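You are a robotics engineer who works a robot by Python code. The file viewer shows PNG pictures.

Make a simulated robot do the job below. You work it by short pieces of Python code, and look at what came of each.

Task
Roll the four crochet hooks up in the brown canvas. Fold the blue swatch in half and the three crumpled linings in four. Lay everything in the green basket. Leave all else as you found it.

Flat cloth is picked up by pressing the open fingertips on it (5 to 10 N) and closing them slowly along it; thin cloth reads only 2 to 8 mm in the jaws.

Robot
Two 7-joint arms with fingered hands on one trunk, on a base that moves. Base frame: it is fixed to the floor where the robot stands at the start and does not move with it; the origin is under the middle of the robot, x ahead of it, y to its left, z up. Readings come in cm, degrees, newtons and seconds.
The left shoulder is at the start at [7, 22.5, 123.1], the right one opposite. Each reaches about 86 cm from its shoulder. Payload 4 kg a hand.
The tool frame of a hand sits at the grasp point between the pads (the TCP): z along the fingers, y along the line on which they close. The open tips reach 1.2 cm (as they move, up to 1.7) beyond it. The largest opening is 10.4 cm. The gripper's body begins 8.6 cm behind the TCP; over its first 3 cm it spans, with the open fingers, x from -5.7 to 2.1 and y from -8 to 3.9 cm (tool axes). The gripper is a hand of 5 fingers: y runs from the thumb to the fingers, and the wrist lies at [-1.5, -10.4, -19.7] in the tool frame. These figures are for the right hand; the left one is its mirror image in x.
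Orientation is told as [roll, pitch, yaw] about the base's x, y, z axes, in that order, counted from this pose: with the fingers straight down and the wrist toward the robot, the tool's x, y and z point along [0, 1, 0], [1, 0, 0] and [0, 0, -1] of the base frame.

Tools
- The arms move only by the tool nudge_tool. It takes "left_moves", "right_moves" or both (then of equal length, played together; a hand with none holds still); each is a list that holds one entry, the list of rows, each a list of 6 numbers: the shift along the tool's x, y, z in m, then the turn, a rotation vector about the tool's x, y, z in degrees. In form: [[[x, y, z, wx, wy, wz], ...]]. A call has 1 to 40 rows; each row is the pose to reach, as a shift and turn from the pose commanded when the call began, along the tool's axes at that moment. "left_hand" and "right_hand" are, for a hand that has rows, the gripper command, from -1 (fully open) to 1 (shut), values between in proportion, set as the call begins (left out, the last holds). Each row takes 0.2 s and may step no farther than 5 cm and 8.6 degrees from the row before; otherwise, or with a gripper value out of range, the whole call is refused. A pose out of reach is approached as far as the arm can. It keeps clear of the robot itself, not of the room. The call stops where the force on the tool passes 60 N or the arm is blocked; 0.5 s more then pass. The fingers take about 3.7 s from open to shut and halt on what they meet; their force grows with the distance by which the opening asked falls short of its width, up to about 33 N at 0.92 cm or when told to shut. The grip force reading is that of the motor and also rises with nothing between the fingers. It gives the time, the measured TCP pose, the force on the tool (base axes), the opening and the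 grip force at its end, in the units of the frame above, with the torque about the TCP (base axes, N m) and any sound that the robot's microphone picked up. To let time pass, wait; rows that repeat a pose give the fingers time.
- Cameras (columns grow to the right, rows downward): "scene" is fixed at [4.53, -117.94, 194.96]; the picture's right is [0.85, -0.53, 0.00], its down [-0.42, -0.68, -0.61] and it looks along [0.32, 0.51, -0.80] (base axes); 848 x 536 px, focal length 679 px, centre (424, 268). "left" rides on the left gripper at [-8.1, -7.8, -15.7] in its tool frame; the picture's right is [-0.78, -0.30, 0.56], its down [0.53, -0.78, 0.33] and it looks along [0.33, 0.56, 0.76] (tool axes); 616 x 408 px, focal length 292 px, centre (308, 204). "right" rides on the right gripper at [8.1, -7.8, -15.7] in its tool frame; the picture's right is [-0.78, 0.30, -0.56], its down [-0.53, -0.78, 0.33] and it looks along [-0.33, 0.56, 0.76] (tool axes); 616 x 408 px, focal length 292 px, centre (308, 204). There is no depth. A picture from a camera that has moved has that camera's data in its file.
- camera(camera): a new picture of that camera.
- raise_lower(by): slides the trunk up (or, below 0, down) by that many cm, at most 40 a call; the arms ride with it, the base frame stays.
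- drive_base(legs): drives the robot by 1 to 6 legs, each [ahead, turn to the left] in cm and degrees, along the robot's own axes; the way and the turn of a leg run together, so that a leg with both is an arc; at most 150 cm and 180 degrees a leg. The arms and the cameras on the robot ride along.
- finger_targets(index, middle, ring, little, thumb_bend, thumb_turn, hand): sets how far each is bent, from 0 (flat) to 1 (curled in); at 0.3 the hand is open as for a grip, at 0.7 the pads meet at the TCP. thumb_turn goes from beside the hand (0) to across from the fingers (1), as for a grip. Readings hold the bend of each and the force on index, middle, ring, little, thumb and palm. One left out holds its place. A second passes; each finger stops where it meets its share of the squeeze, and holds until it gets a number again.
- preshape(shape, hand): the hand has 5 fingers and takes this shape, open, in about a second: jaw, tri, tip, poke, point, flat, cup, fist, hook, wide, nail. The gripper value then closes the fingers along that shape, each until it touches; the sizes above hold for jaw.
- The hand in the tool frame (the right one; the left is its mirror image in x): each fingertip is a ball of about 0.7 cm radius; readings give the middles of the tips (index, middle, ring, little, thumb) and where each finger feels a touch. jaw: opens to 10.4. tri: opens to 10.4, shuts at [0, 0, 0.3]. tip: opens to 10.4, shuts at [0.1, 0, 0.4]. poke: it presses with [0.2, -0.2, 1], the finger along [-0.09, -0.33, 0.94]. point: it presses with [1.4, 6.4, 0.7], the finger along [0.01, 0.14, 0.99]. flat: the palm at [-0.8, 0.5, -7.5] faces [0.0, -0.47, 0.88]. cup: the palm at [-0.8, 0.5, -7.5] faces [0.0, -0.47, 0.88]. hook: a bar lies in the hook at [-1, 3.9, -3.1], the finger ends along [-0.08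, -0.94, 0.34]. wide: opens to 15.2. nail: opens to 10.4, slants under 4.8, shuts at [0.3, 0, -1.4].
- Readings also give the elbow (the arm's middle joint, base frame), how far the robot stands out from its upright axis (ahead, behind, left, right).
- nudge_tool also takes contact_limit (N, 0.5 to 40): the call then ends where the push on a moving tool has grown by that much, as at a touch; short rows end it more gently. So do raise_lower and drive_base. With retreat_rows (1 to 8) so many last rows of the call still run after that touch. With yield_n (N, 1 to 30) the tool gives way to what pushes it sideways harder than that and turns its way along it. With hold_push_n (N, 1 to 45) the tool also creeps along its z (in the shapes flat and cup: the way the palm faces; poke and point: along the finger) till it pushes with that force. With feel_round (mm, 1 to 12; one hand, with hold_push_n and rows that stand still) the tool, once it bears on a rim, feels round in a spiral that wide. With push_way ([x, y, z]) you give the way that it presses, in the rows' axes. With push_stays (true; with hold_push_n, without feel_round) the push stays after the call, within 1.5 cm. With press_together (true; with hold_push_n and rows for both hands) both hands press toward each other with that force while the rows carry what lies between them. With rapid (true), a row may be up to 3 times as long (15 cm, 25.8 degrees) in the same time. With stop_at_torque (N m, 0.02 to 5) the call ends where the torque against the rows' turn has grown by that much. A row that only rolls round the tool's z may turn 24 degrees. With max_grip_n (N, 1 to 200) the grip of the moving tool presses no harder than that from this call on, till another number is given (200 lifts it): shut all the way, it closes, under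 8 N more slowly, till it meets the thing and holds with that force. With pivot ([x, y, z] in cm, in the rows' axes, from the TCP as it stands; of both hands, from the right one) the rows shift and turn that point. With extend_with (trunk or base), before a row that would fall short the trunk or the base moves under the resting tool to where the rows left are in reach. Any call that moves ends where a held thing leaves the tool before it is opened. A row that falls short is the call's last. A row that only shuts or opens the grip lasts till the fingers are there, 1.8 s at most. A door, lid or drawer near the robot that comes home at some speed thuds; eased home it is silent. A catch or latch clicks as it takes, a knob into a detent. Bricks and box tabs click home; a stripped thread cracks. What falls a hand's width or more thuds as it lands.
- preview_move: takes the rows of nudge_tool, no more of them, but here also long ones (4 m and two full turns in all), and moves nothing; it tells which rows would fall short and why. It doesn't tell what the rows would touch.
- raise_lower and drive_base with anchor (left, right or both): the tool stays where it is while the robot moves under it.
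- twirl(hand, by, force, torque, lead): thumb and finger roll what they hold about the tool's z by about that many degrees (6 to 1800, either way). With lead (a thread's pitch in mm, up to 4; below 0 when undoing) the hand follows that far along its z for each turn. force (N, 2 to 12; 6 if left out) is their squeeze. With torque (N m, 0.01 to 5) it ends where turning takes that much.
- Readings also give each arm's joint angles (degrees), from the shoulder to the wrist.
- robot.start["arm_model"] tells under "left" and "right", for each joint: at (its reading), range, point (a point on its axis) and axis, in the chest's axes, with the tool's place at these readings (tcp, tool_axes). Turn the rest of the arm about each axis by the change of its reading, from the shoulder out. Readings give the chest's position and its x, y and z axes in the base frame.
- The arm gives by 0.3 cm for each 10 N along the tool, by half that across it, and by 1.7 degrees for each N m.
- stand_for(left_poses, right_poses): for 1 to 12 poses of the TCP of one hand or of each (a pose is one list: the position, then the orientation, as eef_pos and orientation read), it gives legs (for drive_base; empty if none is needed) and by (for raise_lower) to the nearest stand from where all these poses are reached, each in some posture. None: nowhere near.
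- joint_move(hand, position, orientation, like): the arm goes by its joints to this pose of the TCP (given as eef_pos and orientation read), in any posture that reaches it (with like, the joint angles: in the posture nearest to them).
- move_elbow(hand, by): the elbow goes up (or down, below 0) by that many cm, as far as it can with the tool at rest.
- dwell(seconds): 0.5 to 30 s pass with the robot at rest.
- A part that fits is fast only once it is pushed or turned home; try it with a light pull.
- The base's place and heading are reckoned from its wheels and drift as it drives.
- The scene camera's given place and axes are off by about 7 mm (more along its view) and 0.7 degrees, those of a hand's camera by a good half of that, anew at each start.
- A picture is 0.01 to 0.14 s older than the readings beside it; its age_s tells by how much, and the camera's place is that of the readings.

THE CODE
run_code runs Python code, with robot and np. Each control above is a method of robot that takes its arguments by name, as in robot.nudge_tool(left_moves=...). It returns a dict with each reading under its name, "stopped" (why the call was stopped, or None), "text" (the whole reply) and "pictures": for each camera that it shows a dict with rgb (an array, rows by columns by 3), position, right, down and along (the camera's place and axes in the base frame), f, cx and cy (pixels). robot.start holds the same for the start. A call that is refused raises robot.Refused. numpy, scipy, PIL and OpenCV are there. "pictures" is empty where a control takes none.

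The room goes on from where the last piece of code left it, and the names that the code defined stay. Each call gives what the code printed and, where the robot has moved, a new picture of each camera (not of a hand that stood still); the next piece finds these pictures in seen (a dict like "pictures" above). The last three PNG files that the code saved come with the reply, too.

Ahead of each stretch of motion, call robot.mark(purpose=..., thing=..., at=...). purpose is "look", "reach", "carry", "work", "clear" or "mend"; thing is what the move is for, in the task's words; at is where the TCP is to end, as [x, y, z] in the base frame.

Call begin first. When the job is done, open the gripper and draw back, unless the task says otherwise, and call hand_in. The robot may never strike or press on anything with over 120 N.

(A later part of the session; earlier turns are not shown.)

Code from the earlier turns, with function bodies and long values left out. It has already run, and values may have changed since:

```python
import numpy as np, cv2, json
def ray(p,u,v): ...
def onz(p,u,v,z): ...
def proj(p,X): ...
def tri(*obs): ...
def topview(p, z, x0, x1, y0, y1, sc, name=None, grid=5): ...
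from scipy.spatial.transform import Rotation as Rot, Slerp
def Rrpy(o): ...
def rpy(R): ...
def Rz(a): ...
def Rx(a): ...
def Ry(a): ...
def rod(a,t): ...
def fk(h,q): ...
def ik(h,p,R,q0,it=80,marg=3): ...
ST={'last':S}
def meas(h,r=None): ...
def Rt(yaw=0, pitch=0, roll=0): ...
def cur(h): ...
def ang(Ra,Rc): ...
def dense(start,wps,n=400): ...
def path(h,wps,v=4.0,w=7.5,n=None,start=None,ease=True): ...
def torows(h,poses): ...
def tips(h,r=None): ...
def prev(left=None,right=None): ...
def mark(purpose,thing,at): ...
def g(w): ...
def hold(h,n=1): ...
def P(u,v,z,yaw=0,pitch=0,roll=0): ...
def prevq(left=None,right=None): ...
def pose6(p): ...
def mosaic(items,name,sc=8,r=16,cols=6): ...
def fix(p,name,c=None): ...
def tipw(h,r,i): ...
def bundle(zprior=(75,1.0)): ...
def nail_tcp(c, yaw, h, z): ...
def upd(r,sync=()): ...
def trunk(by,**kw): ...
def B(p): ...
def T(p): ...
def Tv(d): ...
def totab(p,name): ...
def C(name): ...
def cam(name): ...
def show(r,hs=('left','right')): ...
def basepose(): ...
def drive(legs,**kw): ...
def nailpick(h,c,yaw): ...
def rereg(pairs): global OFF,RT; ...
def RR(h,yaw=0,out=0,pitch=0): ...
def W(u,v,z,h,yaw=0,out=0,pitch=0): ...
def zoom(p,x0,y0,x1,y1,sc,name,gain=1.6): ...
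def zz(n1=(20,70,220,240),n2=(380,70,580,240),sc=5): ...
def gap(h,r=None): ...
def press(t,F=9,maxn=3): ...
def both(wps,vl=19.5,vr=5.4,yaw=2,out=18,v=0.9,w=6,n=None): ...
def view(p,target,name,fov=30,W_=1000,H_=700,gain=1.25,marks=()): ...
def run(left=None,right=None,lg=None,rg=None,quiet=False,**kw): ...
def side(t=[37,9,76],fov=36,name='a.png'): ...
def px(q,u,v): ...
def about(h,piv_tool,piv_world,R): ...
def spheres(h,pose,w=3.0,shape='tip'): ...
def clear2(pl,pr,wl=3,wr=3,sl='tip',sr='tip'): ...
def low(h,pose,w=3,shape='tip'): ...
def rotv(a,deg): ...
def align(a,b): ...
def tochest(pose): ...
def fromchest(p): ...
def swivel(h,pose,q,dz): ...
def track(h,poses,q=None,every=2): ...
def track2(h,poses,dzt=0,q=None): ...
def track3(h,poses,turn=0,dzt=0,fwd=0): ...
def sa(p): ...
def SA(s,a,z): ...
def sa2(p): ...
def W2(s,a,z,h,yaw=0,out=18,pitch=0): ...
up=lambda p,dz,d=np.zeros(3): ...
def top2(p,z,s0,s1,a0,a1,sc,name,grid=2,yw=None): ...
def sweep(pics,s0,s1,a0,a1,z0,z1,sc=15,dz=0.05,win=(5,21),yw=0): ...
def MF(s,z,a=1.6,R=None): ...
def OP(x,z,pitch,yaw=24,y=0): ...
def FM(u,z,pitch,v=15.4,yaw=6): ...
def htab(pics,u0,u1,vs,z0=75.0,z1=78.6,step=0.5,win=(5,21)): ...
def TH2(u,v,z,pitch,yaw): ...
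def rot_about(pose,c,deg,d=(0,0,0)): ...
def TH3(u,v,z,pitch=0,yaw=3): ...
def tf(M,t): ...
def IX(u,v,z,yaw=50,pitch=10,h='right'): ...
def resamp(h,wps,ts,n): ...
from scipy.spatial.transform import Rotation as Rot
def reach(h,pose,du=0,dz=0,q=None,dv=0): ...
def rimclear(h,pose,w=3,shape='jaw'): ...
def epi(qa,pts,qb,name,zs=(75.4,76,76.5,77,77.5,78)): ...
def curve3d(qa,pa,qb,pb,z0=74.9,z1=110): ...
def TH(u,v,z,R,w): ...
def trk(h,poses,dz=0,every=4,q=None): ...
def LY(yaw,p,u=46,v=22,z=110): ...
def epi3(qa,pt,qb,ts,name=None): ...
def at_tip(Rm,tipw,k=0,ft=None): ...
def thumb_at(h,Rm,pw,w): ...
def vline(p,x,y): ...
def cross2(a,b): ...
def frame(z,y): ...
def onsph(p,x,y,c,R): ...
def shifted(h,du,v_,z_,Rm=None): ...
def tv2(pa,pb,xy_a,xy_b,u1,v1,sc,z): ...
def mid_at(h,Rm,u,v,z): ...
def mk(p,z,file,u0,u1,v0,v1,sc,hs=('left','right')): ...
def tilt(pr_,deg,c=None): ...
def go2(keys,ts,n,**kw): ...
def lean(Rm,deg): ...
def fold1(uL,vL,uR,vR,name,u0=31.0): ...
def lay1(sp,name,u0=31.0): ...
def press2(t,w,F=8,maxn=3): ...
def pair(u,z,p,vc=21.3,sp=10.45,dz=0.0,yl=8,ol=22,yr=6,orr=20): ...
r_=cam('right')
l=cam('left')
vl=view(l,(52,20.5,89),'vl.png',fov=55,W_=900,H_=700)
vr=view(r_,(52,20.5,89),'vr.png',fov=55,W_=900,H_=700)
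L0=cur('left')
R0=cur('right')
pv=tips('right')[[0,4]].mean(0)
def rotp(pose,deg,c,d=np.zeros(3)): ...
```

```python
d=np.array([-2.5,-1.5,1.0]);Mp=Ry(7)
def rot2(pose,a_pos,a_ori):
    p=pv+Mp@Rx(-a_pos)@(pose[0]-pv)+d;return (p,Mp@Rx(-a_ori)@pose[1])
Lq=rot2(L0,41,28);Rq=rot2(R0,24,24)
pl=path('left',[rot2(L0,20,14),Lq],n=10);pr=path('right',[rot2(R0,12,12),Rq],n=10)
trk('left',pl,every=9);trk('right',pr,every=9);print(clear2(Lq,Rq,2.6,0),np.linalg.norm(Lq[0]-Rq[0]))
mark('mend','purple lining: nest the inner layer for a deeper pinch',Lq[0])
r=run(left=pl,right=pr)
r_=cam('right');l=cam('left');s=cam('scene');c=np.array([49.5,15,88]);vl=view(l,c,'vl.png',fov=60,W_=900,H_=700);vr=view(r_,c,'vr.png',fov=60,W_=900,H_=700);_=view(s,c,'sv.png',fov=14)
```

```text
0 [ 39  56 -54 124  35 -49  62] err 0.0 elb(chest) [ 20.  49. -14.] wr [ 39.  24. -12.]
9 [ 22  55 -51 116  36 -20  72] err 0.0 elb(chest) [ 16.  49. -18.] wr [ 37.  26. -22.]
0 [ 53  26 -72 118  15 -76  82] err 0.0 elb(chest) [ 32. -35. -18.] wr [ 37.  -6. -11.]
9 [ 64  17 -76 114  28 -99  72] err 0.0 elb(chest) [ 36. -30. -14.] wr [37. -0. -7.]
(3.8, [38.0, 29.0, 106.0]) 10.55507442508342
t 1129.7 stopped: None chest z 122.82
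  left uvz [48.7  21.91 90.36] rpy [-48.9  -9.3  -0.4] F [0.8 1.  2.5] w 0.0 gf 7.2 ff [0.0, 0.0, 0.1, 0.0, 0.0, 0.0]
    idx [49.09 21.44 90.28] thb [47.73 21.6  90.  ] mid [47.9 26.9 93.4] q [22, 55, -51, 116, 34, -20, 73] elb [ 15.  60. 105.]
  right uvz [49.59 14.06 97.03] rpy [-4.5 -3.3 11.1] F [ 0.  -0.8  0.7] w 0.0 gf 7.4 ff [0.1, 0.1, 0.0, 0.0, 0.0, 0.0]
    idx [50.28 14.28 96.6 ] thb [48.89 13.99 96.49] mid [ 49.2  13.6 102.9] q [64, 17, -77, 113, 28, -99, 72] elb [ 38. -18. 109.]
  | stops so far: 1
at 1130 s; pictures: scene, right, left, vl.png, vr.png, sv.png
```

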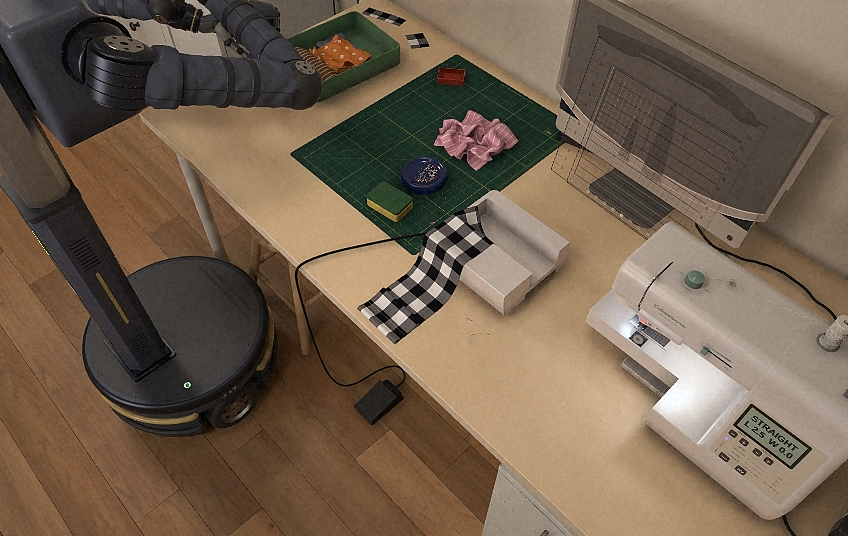

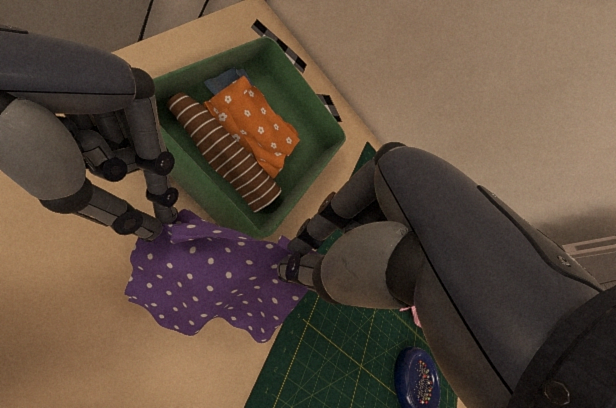

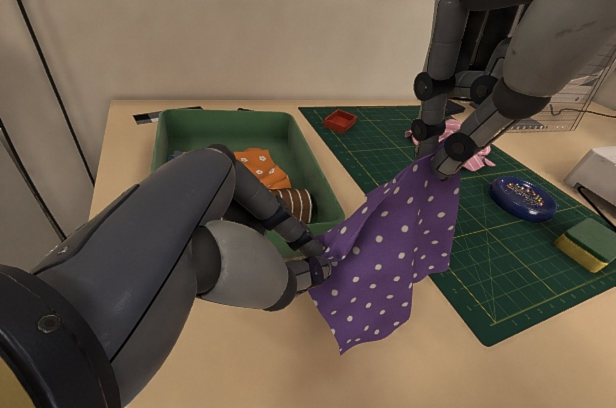

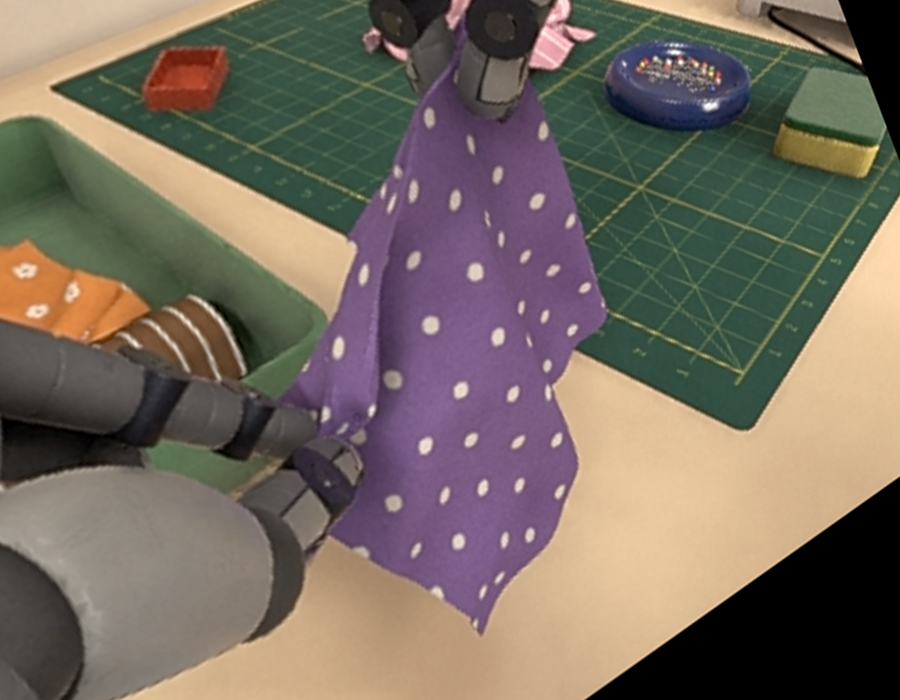

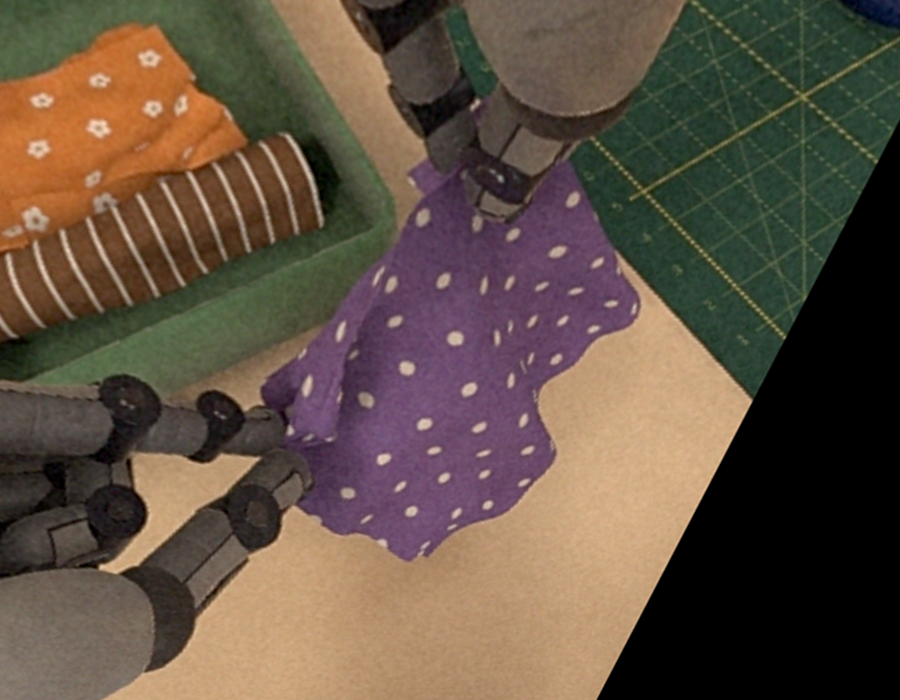

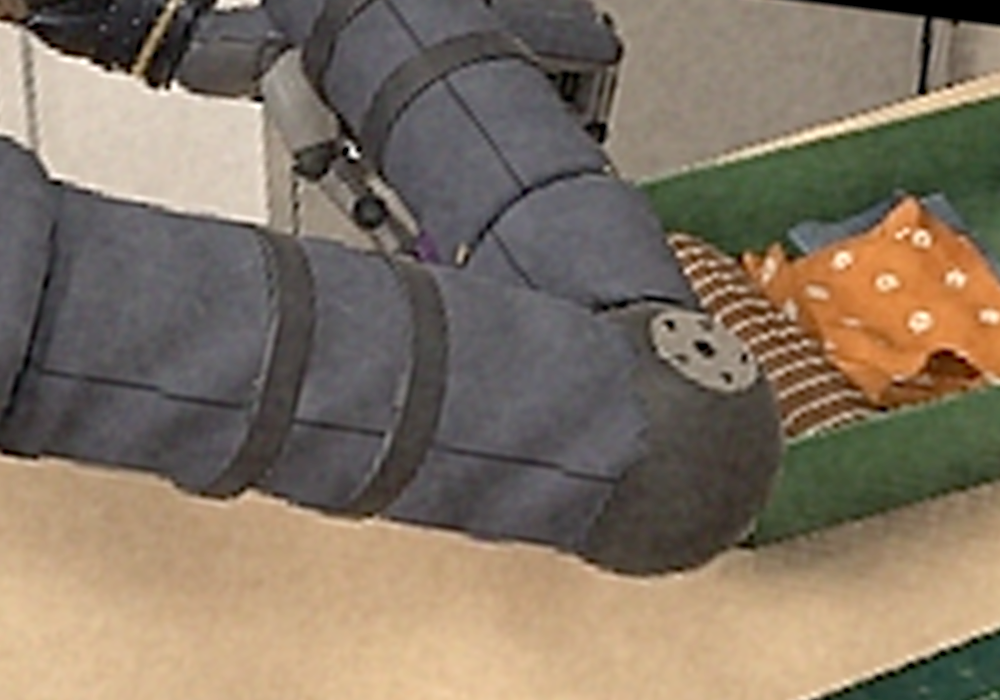

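```python
print(tri((vl,482,635),(vr,415,560)))
c=cur('left');rd=(c[0]-cur('right')[0]);rd/=np.linalg.norm(rd);dp=np.cross(rd,[1,0,0]);dp=dp*np.sign(-dp[2]);print(rd,dp)
T1=(c[0]+dp*1.9-rd*0.5+[-0.2,0,0],c[1])
r=run(left=hold('left',3)+path('left',[T1],n=4),lg=g(3.0))
l=cam('left');r_=cam('right');cc=T1[0];_=view(l,cc,'vl0.png',fov=45,W_=900,H_=700);_=view(r_,cc,'vr0.png',fov=35,W_=900,H_=700)
```

```text
(array([45.25, 18.96, 81.04]), [0.31, 0.31])
[-0.07893288  0.76190867 -0.64285674] [ 0.         -0.64285674 -0.76190867]
t 1133.0 stopped: None chest z 122.82
  left uvz [48.51 20.34 89.22] rpy [-48.8  -9.3  -0.4] F [0.5 2.3 0.1] w 3.12 gf 0.0 ff [0.1, 0.1, 0.0, 0.0, 0.1, 0.0]
    idx [50.67 20.06 89.33] thb [46.25 20.2  88.65] mid [47.7 24.4 91.6] q [20, 52, -51, 115, 30, -22, 73] elb [ 15.  58. 103.]
  | stops so far: 1
at 1133 s; pictures: scene, left, vl0.png, vr0.png
```

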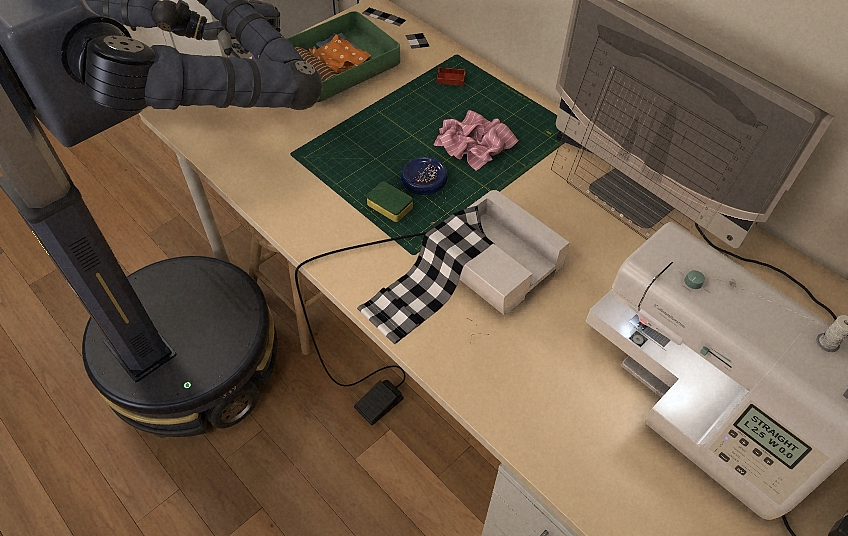

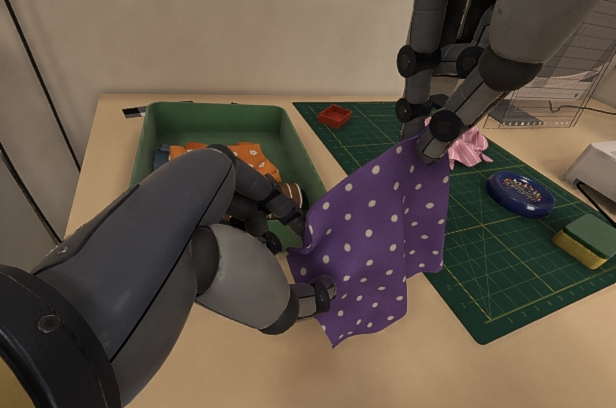

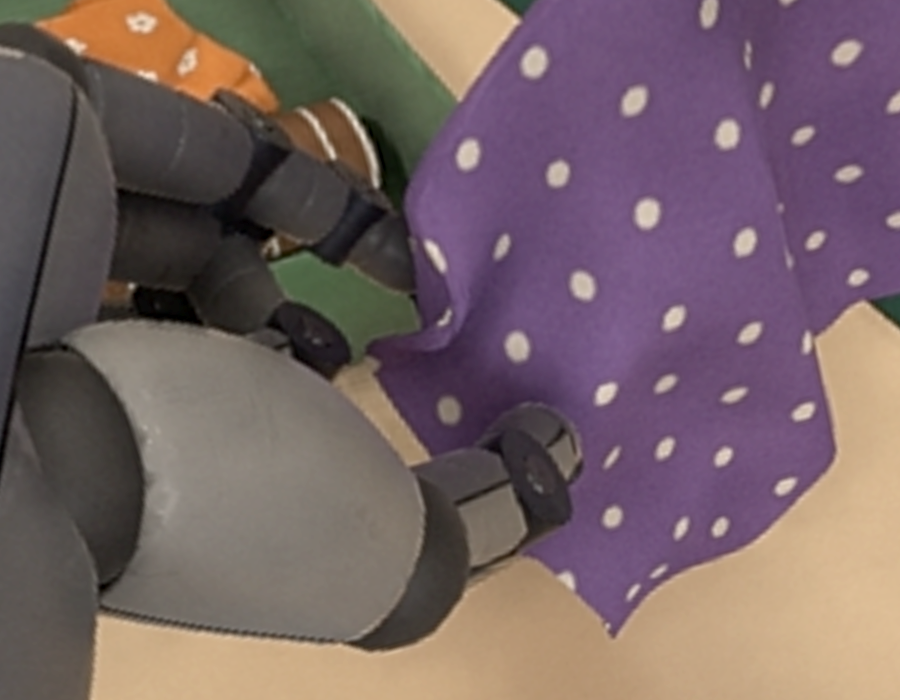

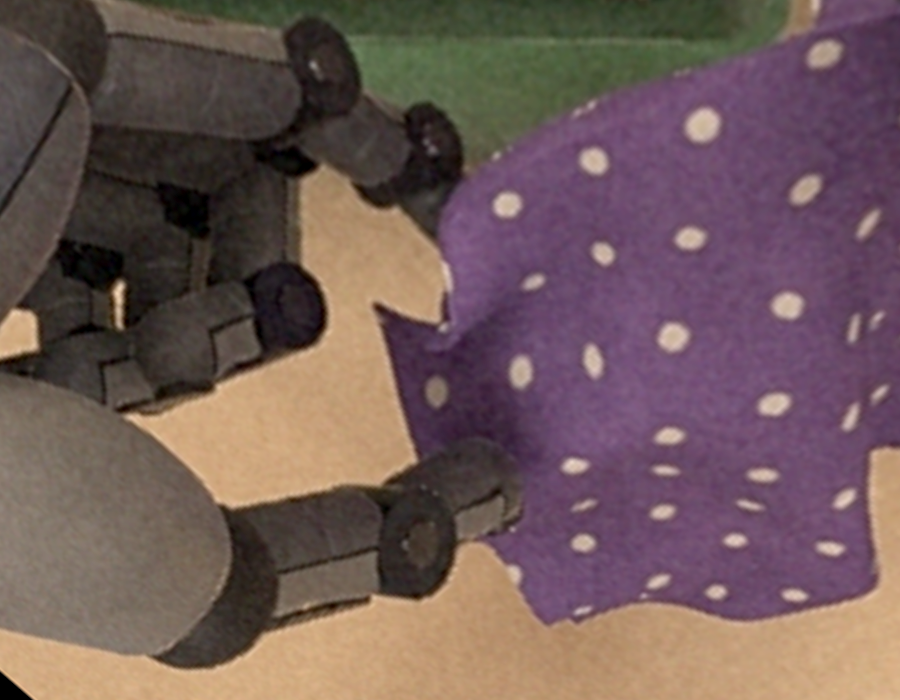

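```python
vl=view(l,cc,None,fov=45,W_=900,H_=700);vr=view(r_,cc,None,fov=35,W_=900,H_=700)
for n,a,b in [('end',(367,348),(373,305)),('dent',(445,320),(444,328)),('d ridge',(468,154),(507,204)),('d ridge2',(534,62),(594,161)),('d',(516,346),(521,372)),('d edge',(449,410),(436,391)),('d2',(502,246),(533,281)),('d3',(582,285),(594,360)),('d4',(557,173),(602,253)),('corner',(614,638),(546,624)),('d5',(605,393),(574,466)),('edge',(566,580),(514,574))]:
    print(n,tri((vl,*a),(vr,*b)))
print(tips('left')[[0,4]],tips('right')[[0,4]])
```

```text
end (array([49.43, 21.63, 89.16]), [0.03, 0.03])
dent (array([48.63, 20.49, 90.  ]), [0.02, 0.02])
d ridge (array([49.49, 19.52, 92.56]), [0.01, 0.01])
d ridge2 (array([49.41, 18.4 , 93.92]), [0.0, 0.0])
d (array([48.21, 19.25, 88.95]), [0.0, 0.0])
d edge (array([48.27, 20.65, 87.97]), [0.03, 0.03])
d2 (array([49.09, 19.06, 90.62]), [0.02, 0.02])
d3 (array([47.88, 18.19, 90.25]), [0.0, 0.0])
d4 (array([48.92, 18.14, 91.95]), [0.0, 0.0])
corner (array([45.11, 18.58, 82.11]), [0.15, 0.15])
d5 (array([46.56, 18.51, 88.9 ]), [0.0, 0.0])
edge (array([45.89, 19.32, 84.  ]), [0.01, 0.01])
[[50.66917668 20.06407429 89.33251196]
 [46.25193231 20.20329083 88.65194534]] [[50.27064352 14.29077961 96.64264441]
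 [48.88357501 14.0059005  96.53180743]]
at 1133 s; pictures: none, as the robot has not moved
```

```python
c=cur('left');T2=(c[0]+np.array([0.3,-0.55,-0.15]),c[1])
r=run(left=path('left',[T2],n=2)+[T2]*7,lg=1,max_grip_n=16,quiet=True);print(r['left_fingertips'])
L1=cur('left');R1=cur('right');pv=tips('right')[[0,4]].mean(0)
print(np.linalg.norm(L1[0]-R1[0]),np.degrees(np.arctan2(R1[0][2]-L1[0][2],L1[0][1]-R1[0][1])))
def pair(u,z,p,vc=21.3,sp=9.9,dz=-1.4,yl=8,ol=22,yr=6,orr=20):
    return W(u,vc+sp/2,z+dz,'left',yl,ol,p),W(u,vc-sp/2,z,'right',yr,orr,p)
Lq,Rq=pair(54,98,-16,vc=20.5);print(np.linalg.norm(Lq[0]-Rq[0]))
mid=lambda a,b:( (a[0]+b[0])/2,Slerp([0,1],Rot.from_matrix([a[1],b[1]]))(0.5).as_matrix())
Rm_=mid(R1,Rq);Lm=mid(L1,Lq);dv=Lm[0]-Rm_[0];Lm=(Rm_[0]+dv/np.linalg.norm(dv)*10.0,Lm[1])
mark('carry','purple lining',(73,21.3,81))
r=run(left=resamp('left',[L1,Lm,Lq],[0,.5,1],11),right=resamp('right',[R1,Rm_,Rq],[0,.5,1],11))
r_=cam('right');l=cam('left');c=np.array([54,20.5,91]);vl=view(l,c,'vl.png',fov=58,W_=900,H_=700);vr=view(r_,c,'vr.png',fov=58,W_=900,H_=700)
```

```text
[[-0.19, 0.47, 0.37], [0.87, -0.39, -4.99], [2.54, -0.69, -5.78], [3.65, -0.79, -6.46], [0.1, -1.02, 0.37]]
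10.007906462675757 53.848986197147184
9.998499887483122
t 1138.2 stopped: None chest z 122.92
  left uvz [53.89 25.35 96.64] rpy [-19.6 -16.2  -8.2] F [ 1.2  0.2 -1.1] w 0.0 gf 16.0 ff [0.0, 0.1, 0.0, 0.0, 0.0, 0.1]
    idx [54.37 24.98 96.5 ] thb [53.02 25.45 95.99] mid [ 52.7  28.4 101.6] q [42, 54, -55, 121, 33, -48, 61] elb [ 21.  60. 108.]
  right uvz [54.02 15.55 98.01] rpy [ 18.  -15.9   6.5] F [ 0.3 -0.4 -1.1] w 0.0 gf 7.1 ff [0.0, 0.0, 0.1, 0.0, 0.0, 0.0]
    idx [54.76 15.89 97.81] thb [53.42 15.74 97.39] mid [ 52.7  12.8 103.1] q [55, 26, -71, 115, 15, -74, 80] elb [ 34. -23. 106.]
  | stops so far: 1
at 1139 s; pictures: scene, right, left, vl.png, vr.png
```

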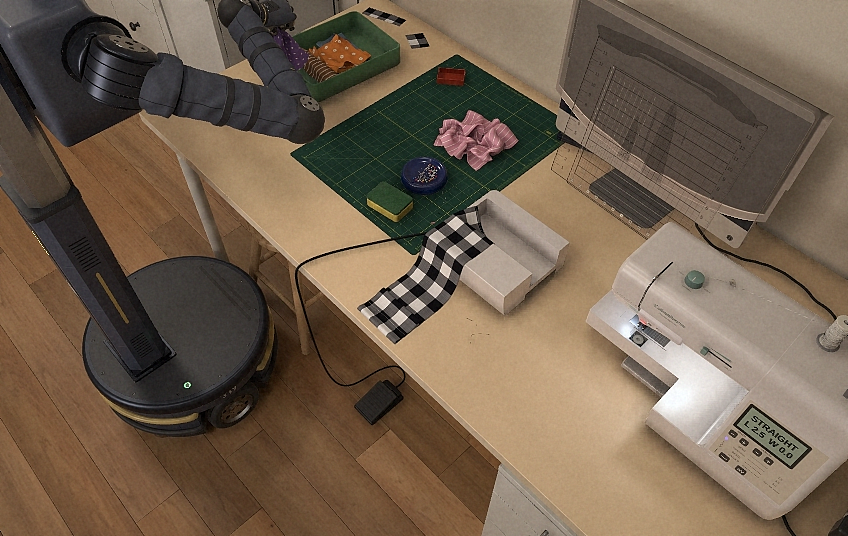

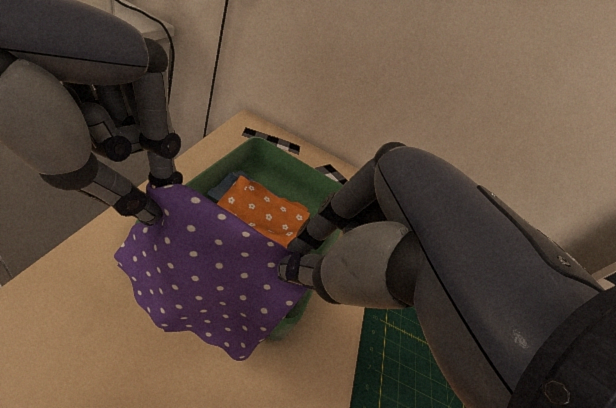

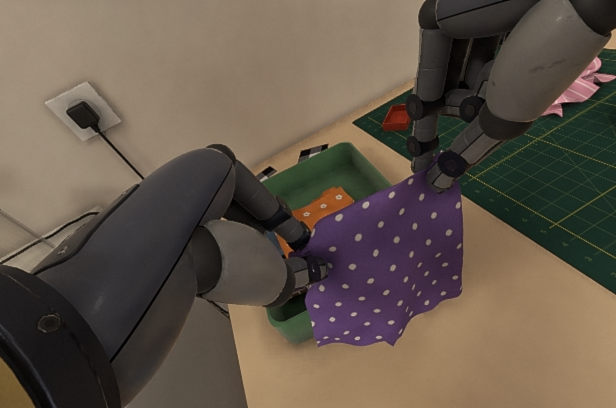

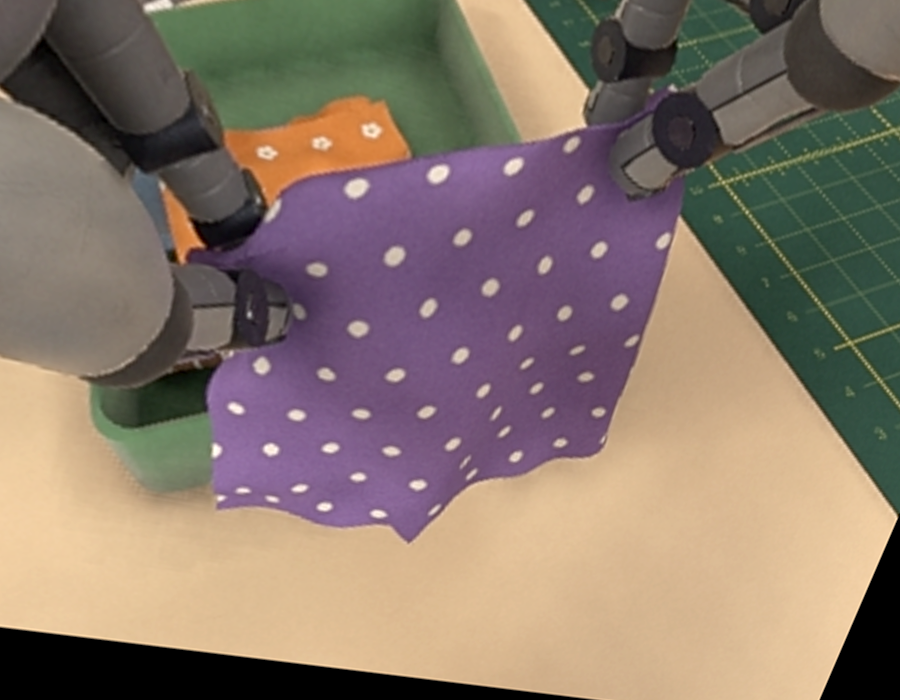

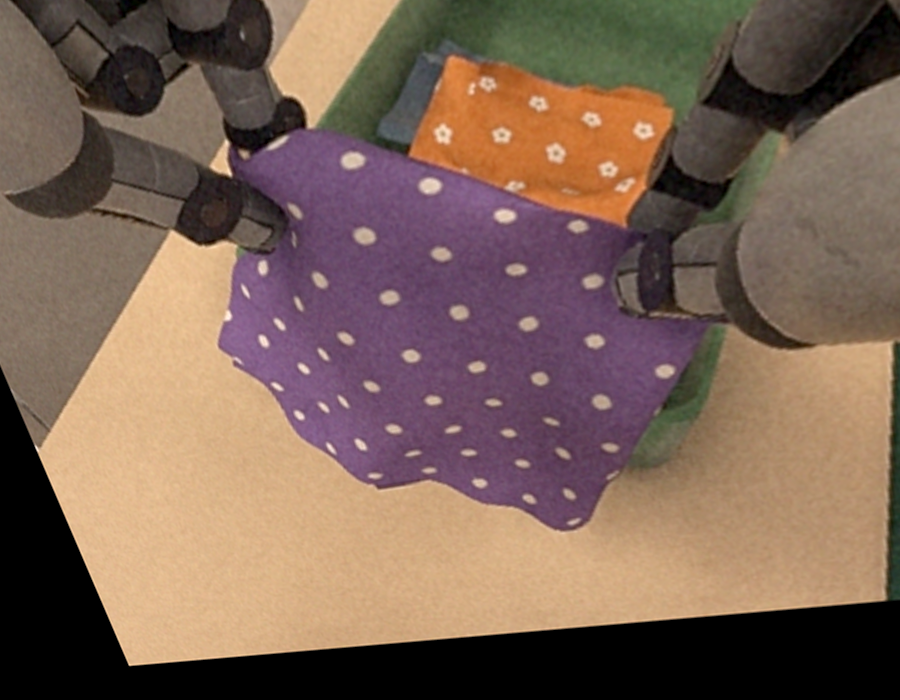

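```python
ps,pl_,pr_=cam('scene'),cam('left'),cam('right')
print(tips('left')[[0,4]],tips('right')[[0,4]],pl_['position'],pr_['position'])
view(ps,(55,15,85),'a.png',fov=28)
vl=view(pl_,(53,20,90),'b.png',fov=80)
vr=view(pr_,(53,20,90),'c.png',fov=80)
```

```text
[[54.36968371 24.97685699 96.49760973]
 [53.01922487 25.4472428  95.98849469]] [[54.7639757  15.89465777 97.81394683]
 [53.41574209 15.74057621 97.39451269]] [ 41.44947343  24.76151129 110.9742517 ] [ 42.39298586  16.54142374 112.06860473]
at 1139 s; pictures: a.png, b.png, c.png
```

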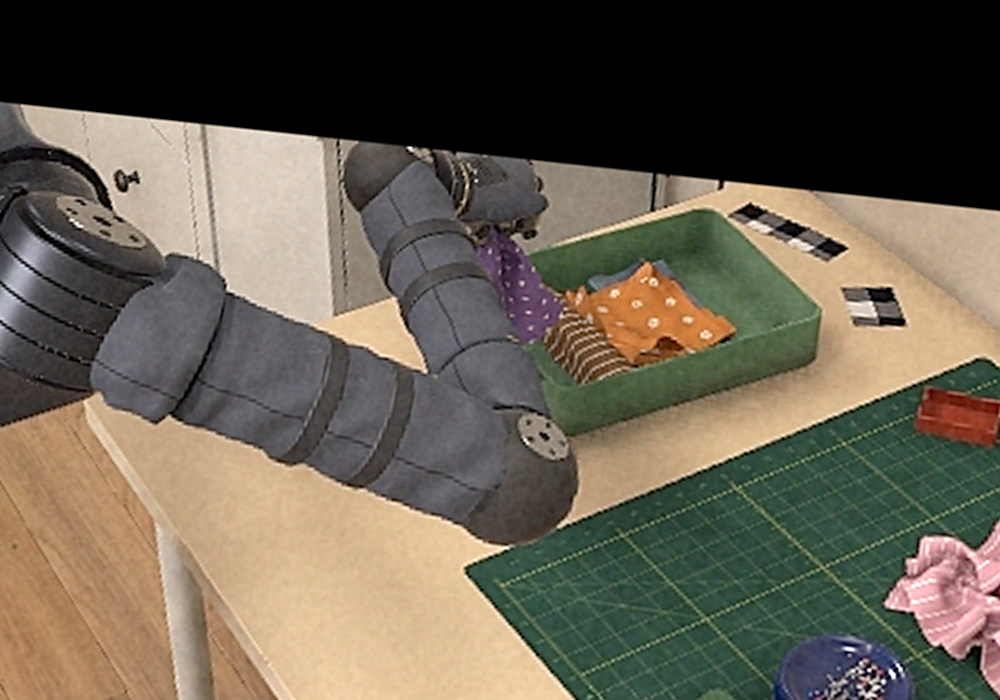

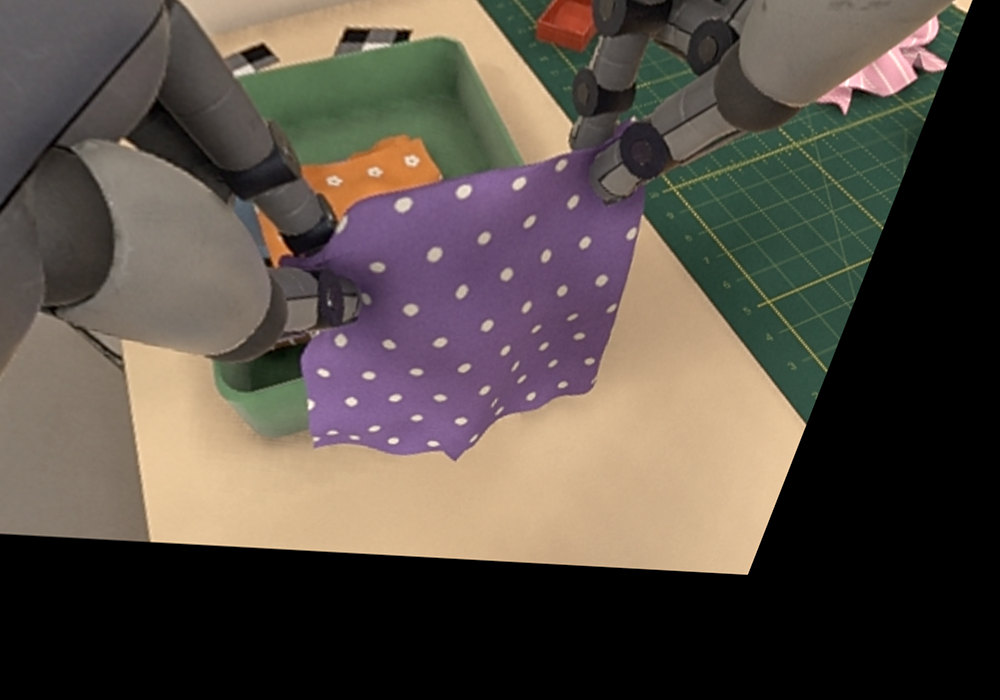

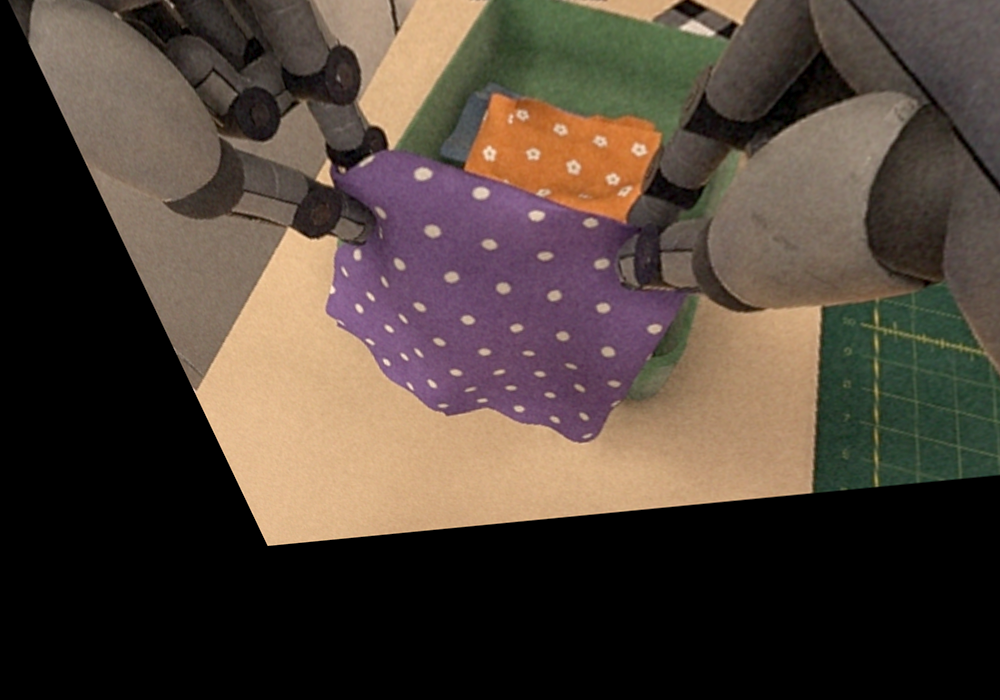

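```python
print(tri((vl,455,461),(vr,446,415)), tri((vl,314,447),(vr,327,315)), tri((vl,593,389),(vr,592,440)))
vl2=view(pl_,(51,21,87),'b.png',fov=42,gain=1.5)
vr2=view(pr_,(51,21,87),'c.png',fov=42,gain=1.5)
view(ps,(54,20,88),'a.png',fov=10,gain=1.5);
```

```text
(array([52.25, 22.81, 81.92]), [0.02, 0.02]) (array([52.83, 28.34, 88.29]), [0.22, 0.22]) (array([52.54, 15.1 , 83.84]), [0.09, 0.09])
at 1139 s; pictures: b.png, c.png, a.png
```

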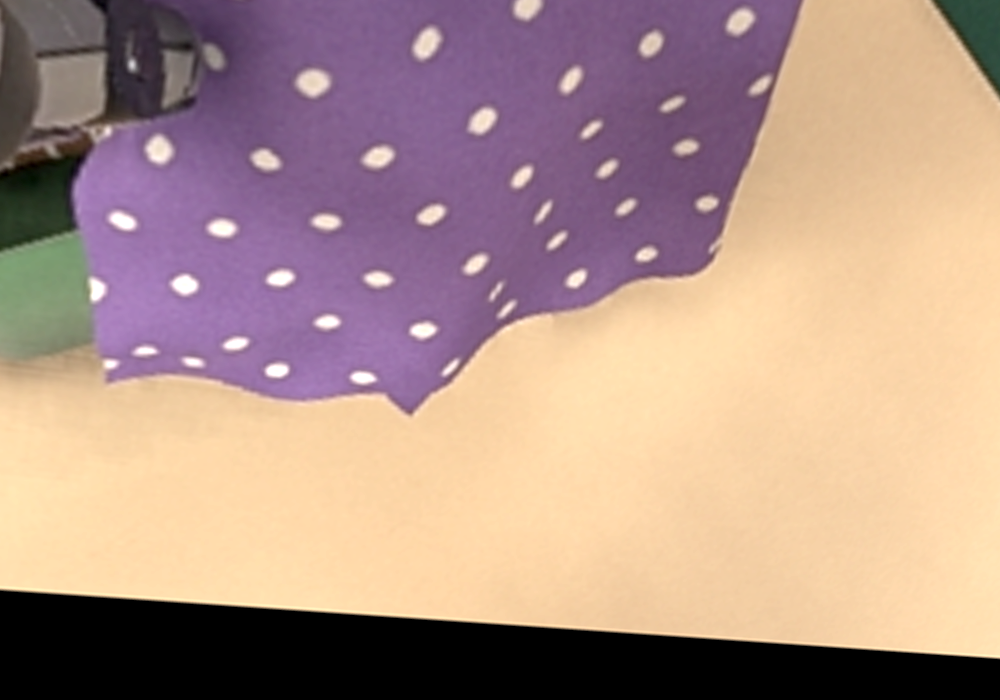

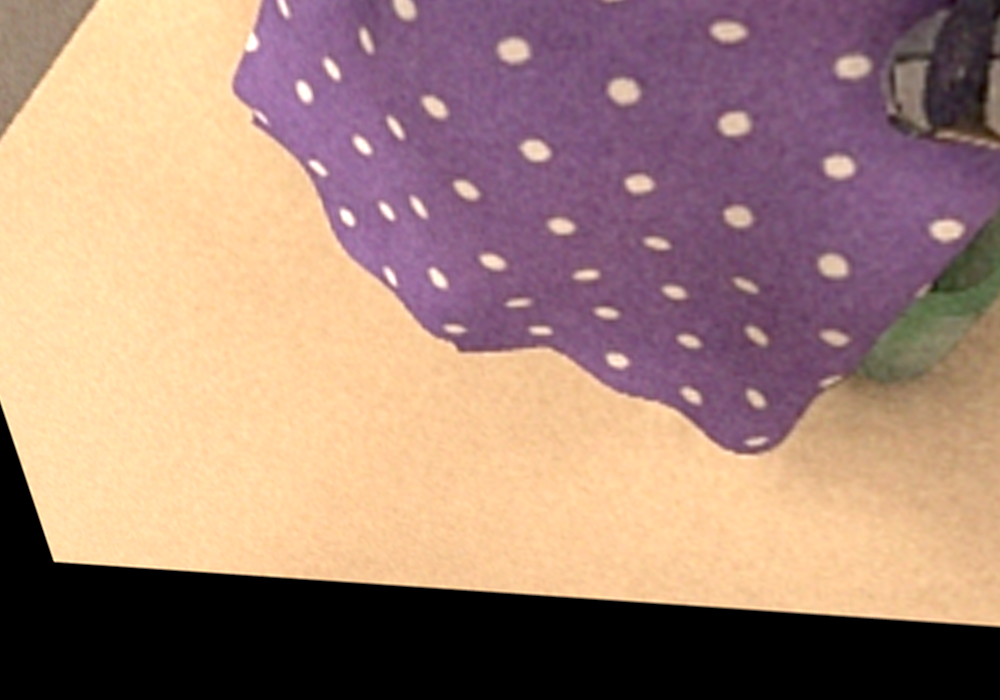

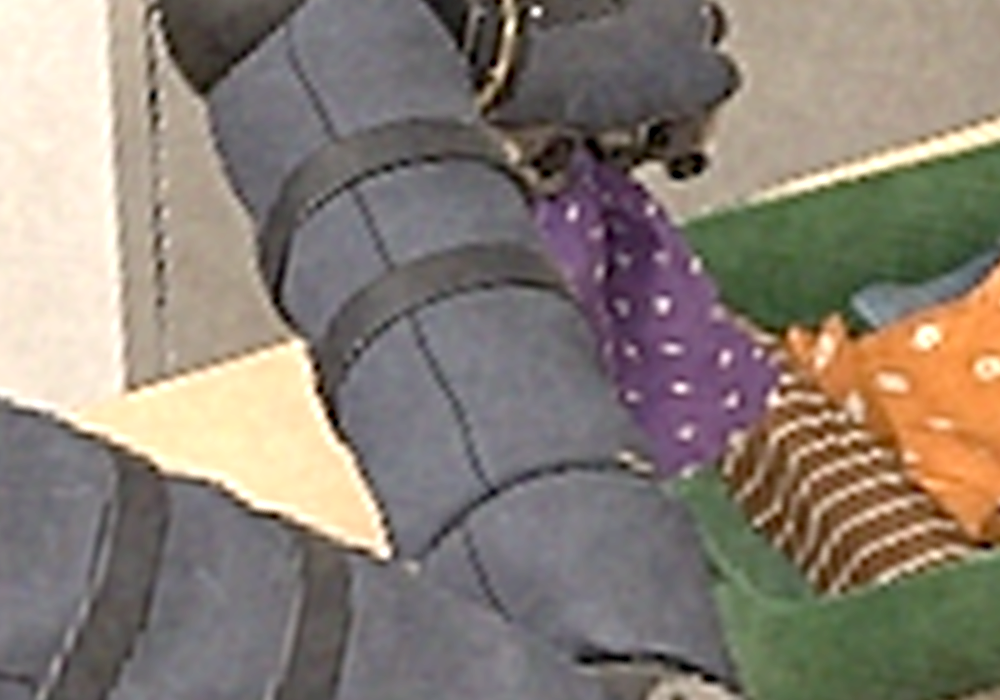

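```python
print(ST['last']['left_joint angles'],ST['last']['right_joint angles'])
for o in (0,-15,-25,-35):
    for p in (-10,0,10):
        print('L pinch',o,p,reach('left',W(49,15.5,77.3,'left',0,o,p)),low('left',W(49,15.5,77.3,'left',0,o,p),3.4))
for o in (30,45,60):
    print('L hang',o,reach('left',W(52,24,98,'left',5,o,-10)))
    for k in [(82,100.5,-36,0),(84.6,88,-43,-10),(72.3,82,-16,-10)]:
        P=W(k[0],26.5,k[1],'left',8,o,k[2]);print('   ',k,reach('left',P,dz=k[3]),rimclear('left',P,3,'tip'))
for o in (50,65,80):
    print('R',o,reach('right',W(52,16,88,'right',0,o,0)),reach('right',W(52,16,88,'right',0,o,-15)))
```

```text
[41.5, 54.4, -55.2, 120.9, 32.6, -48.3, 61.0] [54.8, 25.5, -70.8, 115.4, 14.9, -74.1, 80.2]
L pinch 0 -10 ([28, 23, -70, 103, -10, -74, 73], 0.0, [22.0, 34.0, -27.0]) 75.64
L pinch 0 0 ([34, 23, -71, 101, 5, -77, 70], 0.0, [25.0, 34.0, -25.0]) 76.05
L pinch 0 10 ([40, 22, -71, 96, 20, -80, 66], 0.0, [28.0, 33.0, -24.0]) 75.69
L pinch -15 -10 ([33, 16, -76, 97, -13, -89, 69], 0.0, [25.0, 30.0, -27.0]) 75.65
L pinch -15 0 ([39, 15, -76, 95, 1, -91, 66], 0.0, [28.0, 29.0, -25.0]) 76.06
L pinch -15 10 ([44, 14, -76, 91, 15, -91, 63], 0.0, [30.0, 29.0, -23.0]) 75.65
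L pinch -25 -10 ([35, 11, -80, 91, -15, -97, 66], 0.0, [26.0, 27.0, -26.0]) 75.67
L pinch -25 0 ([41, 10, -80, 89, -1, -98, 63], 0.0, [29.0, 26.0, -25.0]) 76.05
L pinch -25 10 ([46, 9, -80, 85, 13, -98, 59], 0.0, [31.0, 26.0, -23.0]) 75.64
L pinch -35 -10 ([38, 5, -84, 84, -17, -103, 63], 0.0, [27.0, 24.0, -26.0]) 75.7
L pinch -35 0 ([42, 5, -84, 82, -3, -103, 60], 0.0, [29.0, 23.0, -24.0]) 76.05
L pinch -35 10 ([47, 4, -84, 79, 10, -103, 56], 0.0, [31.0, 23.0, -22.0]) 75.64
L hang 30 ([42, 56, -54, 122, 43, -48, 64], 0.0, [21.0, 49.0, -14.0])
    (82, 100.5, -36, 0) ([65, 24, -60, 48, 108, -17, -29], 0.0, [35.0, 34.0, -12.0]) 17.9
    (84.6, 88, -43, -10) ([78, 16, -116, 28, 56, 25, 66], 0.0, [38.0, 30.0, -7.0]) 6.1
    (72.3, 82, -16, -10) ([59, 35, -67, 68, 79, -26, 16], 0.0, [32.0, 40.0, -14.0]) 1.3
L hang 45 ([39, 60, -55, 117, 58, -28, 58], 0.0, [19.0, 50.0, -13.0])
    (82, 100.5, -36, 0) ([66, 13, -36, 21, 123, -42, -59], 0.0, [37.0, 29.0, -12.0]) 17.8
    (84.6, 88, -43, -10) ([73, 6, -144, 5, 68, 46, 94], 2.3, [39.0, 27.0, -8.0]) 5.3
    (72.3, 82, -16, -10) ([54, 31, -57, 56, 113, -32, -17], 0.0, [31.0, 38.0, -16.0]) -0.2
L hang 60 ([41, 62, -62, 110, 107, -12, 18], 0.0, [19.0, 51.0, -12.0])
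    (82, 100.5, -36, 0) ([70, 9, -23, 5, 123, -57, -66], 2.9, [37.0, 29.0, -13.0]) 17.2
    (84.6, 88, -43, -10) ([77, 14, -133, 20, 65, 50, 90], 5.6, [38.0, 26.0, -11.0]) 4.5
    (72.3, 82, -16, -10) ([52, 23, -43, 38, 127, -48, -35], 0.0, [32.0, 34.0, -18.0]) -0.6
R 50 ([35, 32, -65, 105, 19, -37, 94], 0.0, [24.0, -39.0, -23.0]) ([28, 32, -63, 105, -6, -30, 101], 0.0, [22.0, -38.0, -25.0])
R 65 ([29, 33, -62, 100, 18, -18, 99], 0.0, [22.0, -39.0, -24.0]) ([21, 30, -55, 98, -6, -8, 103], 0.0, [18.0, -37.0, -27.0])
R 80 ([24, 31, -60, 92, 17, 2, 103], 0.0, [20.0, -38.0, -26.0]) ([18, 26, -51, 87, 0, 13, 102], 0.0, [18.0, -36.0, -28.0])
at 1139 s; pictures: none, as the robot has not moved
```

```python
for orr in (10,20,30):
    for ol in (35,45,55,65):
        PR=W(50,17,101,'right',6,orr,-10)
        print(orr,ol,[clear2(W(50,17+dv,101-dz,'left',8,ol,-10),PR,w,0.3) for dv,dz,w in ((2.5,1.2,5),(2.5,1.2,0.5),(2,2.2,0.5))],reach('left',W(50,19.5,99.5,'left',8,ol,-10))[:2])
print(robot.start['arm_model']['left'])
```

```text
10 35 [(-4.1, [39.0, 23.0, 117.0]), (-4.1, [39.0, 23.0, 117.0]), (-4.0, [39.0, 23.0, 116.0])] ([42, 52, -54, 125, 43, -49, 66], 0.0)
10 45 [(-0.9, [39.0, 26.0, 116.0]), (-0.9, [39.0, 26.0, 116.0]), (-1.0, [39.0, 26.0, 115.0])] ([39, 55, -54, 121, 52, -35, 63], 0.0)
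10 55 [(0.9, [53.0, 19.0, 100.0]), (0.2, [51.0, 19.0, 100.0]), (0.5, [51.0, 18.0, 99.0])] ([39, 57, -57, 117, 65, -22, 55], 0.0)
10 65 [(0.9, [53.0, 19.0, 100.0]), (0.1, [51.0, 19.0, 100.0]), (0.5, [51.0, 18.0, 99.0])] ([41, 58, -63, 113, 104, -11, 22], 0.0)
20 35 [(-1.0, [39.0, 23.0, 117.0]), (-1.0, [39.0, 23.0, 117.0]), (-1.1, [39.0, 23.0, 116.0])] ([42, 52, -54, 125, 43, -49, 66], 0.0)
20 45 [(1.0, [53.0, 19.0, 100.0]), (0.2, [51.0, 19.0, 100.0]), (0.6, [51.0, 18.0, 99.0])] ([39, 55, -54, 121, 52, -35, 63], 0.0)
20 55 [(0.9, [53.0, 19.0, 100.0]), (0.1, [51.0, 19.0, 100.0]), (0.5, [51.0, 18.0, 99.0])] ([39, 57, -57, 117, 65, -22, 55], 0.0)
20 65 [(0.9, [53.0, 19.0, 100.0]), (0.1, [51.0, 19.0, 100.0]), (0.5, [51.0, 18.0, 99.0])] ([41, 58, -63, 113, 104, -11, 22], 0.0)
30 35 [(1.0, [53.0, 19.0, 100.0]), (0.3, [51.0, 19.0, 100.0]), (0.5, [52.0, 19.0, 101.0])] ([42, 52, -54, 125, 43, -49, 66], 0.0)
30 45 [(1.0, [53.0, 19.0, 100.0]), (0.2, [51.0, 19.0, 100.0]), (0.6, [51.0, 18.0, 99.0])] ([39, 55, -54, 121, 52, -35, 63], 0.0)
30 55 [(0.9, [53.0, 19.0, 100.0]), (0.1, [51.0, 19.0, 100.0]), (0.6, [51.0, 18.0, 99.0])] ([39, 57, -57, 117, 65, -22, 55], 0.0)
30 65 [(0.9, [53.0, 19.0, 100.0]), (0.1, [51.0, 19.0, 100.0]), (0.5, [51.0, 18.0, 99.0])] ([41, 58, -63, 113, 104, -11, 22], 0.0)
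{'at': [81.09, 6.98, -95.69, 112.03, 43.55, -97.05, 104.45], 'range': [[-66.0, 170.0], [-23.0, 147.0], [-147.0, 147.0], [2.0, 144.0], [-164.0, 164.0], [-115.0, 115.0], [-172.0, 172.0]], 'point': [[6.99, 15.53, 0.0], [6.99, 22.53, 0.0], [16.69, 23.73, -1.52], [39.55, 24.56, -5.3], [38.76, 14.51, -6.17], [33.04, -5.75, -7.23], [36.35, -5.76, -11.63]], 'axis': [[0.0, -1.0, 0.0002], [0.1547, 0.0002, 0.988], [-0.9806, -0.1214, 0.1536], [-0.1659, 0.0982, -0.9812], [0.2713, 0.9612, 0.0504], [-0.7735, 0.2489, -0.5829], [-0.6018, 0.0004, 0.7986]], 'slides': [False, False, False, False, False, False, False], 'tcp': [43.48, -7.27, -26.96], 'tool_axes': [[-0.0003, 1.0, -0.0008], [1.0, 0.0003, 0.0], [0.0, -0.0008, -1.0]]}
at 1139 s; pictures: none, as the robot has not moved
```

```python
PR=W(50,17,101,'right',6,25,-10)
PLg=W(50,19.2,99.0,'left',8,48,-10)
pre=(PLg[0]-PLg[1][:,2]*2.5,PLg[1])
mark('mend','purple lining: take over the folded corner to line up the inner layer',PLg[0])
pl=hold('left',3)+path('left',[pre],n=12);pr=hold('right',3)+path('right',[PR],n=12)
print(min(clear2(a,b,5,0.3)[0] for a,b in zip(pl,pr)))
r=run(left=pl,right=pr,lg=g(5.2))
ps,pl_,pr_=cam('scene'),cam('left'),cam('right')
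print(tips('left')[[0,4]],tips('right')[[0,4]],pl_['position'],pr_['position'])
view(ps,(50,17,92),'a.png',fov=16)
vl=view(pl_,(50,18,94),'b.png',fov=70,gain=1.4)
vr=view(pr_,(50,18,94),'c.png',fov=70,gain=1.4)
```

```text
1.9
t 1142.9 stopped: None chest z 122.87
  left uvz [ 49.87  20.95 100.7 ] rpy [-46.3 -10.4  -8.2] F [0.2 1.8 0.1] w 5.24 gf 0.1 ff [0.0, 0.1, 0.0, 0.0, 0.0, 0.0]
    idx [ 53.09  20.2  101.07] thb [46.54 21.17 99.87] mid [ 49.6  25.  103.2] q [40, 59, -53, 121, 59, -31, 59] elb [ 19.  61. 109.]
  right uvz [ 50.02  17.09 100.97] rpy [23.6 -9.9  6. ] F [ 1.7 -0.7 -2.4] w 0.0 gf 7.0 ff [0.0, 0.1, 0.1, 0.0, 0.0, 0.0]
    idx [ 50.73  17.46 100.72] thb [ 49.34  17.32 100.45] mid [ 49.3  13.9 105.9] q [56, 24, -67, 121, 23, -80, 84] elb [ 35. -23. 106.]
  | stops so far: 1
[[ 53.0916997   20.20166955 101.07421946]
 [ 46.54144424  21.17335146  99.87260068]] [[ 50.72928448  17.4639784  100.72070755]
 [ 49.34320375  17.32092392 100.44554283]] [ 40.17456222  27.99456377 115.41002456] [ 40.07765987  16.70067821 116.28139673]
at 1143 s; pictures: scene, right, left, a.png, b.png, c.png
```

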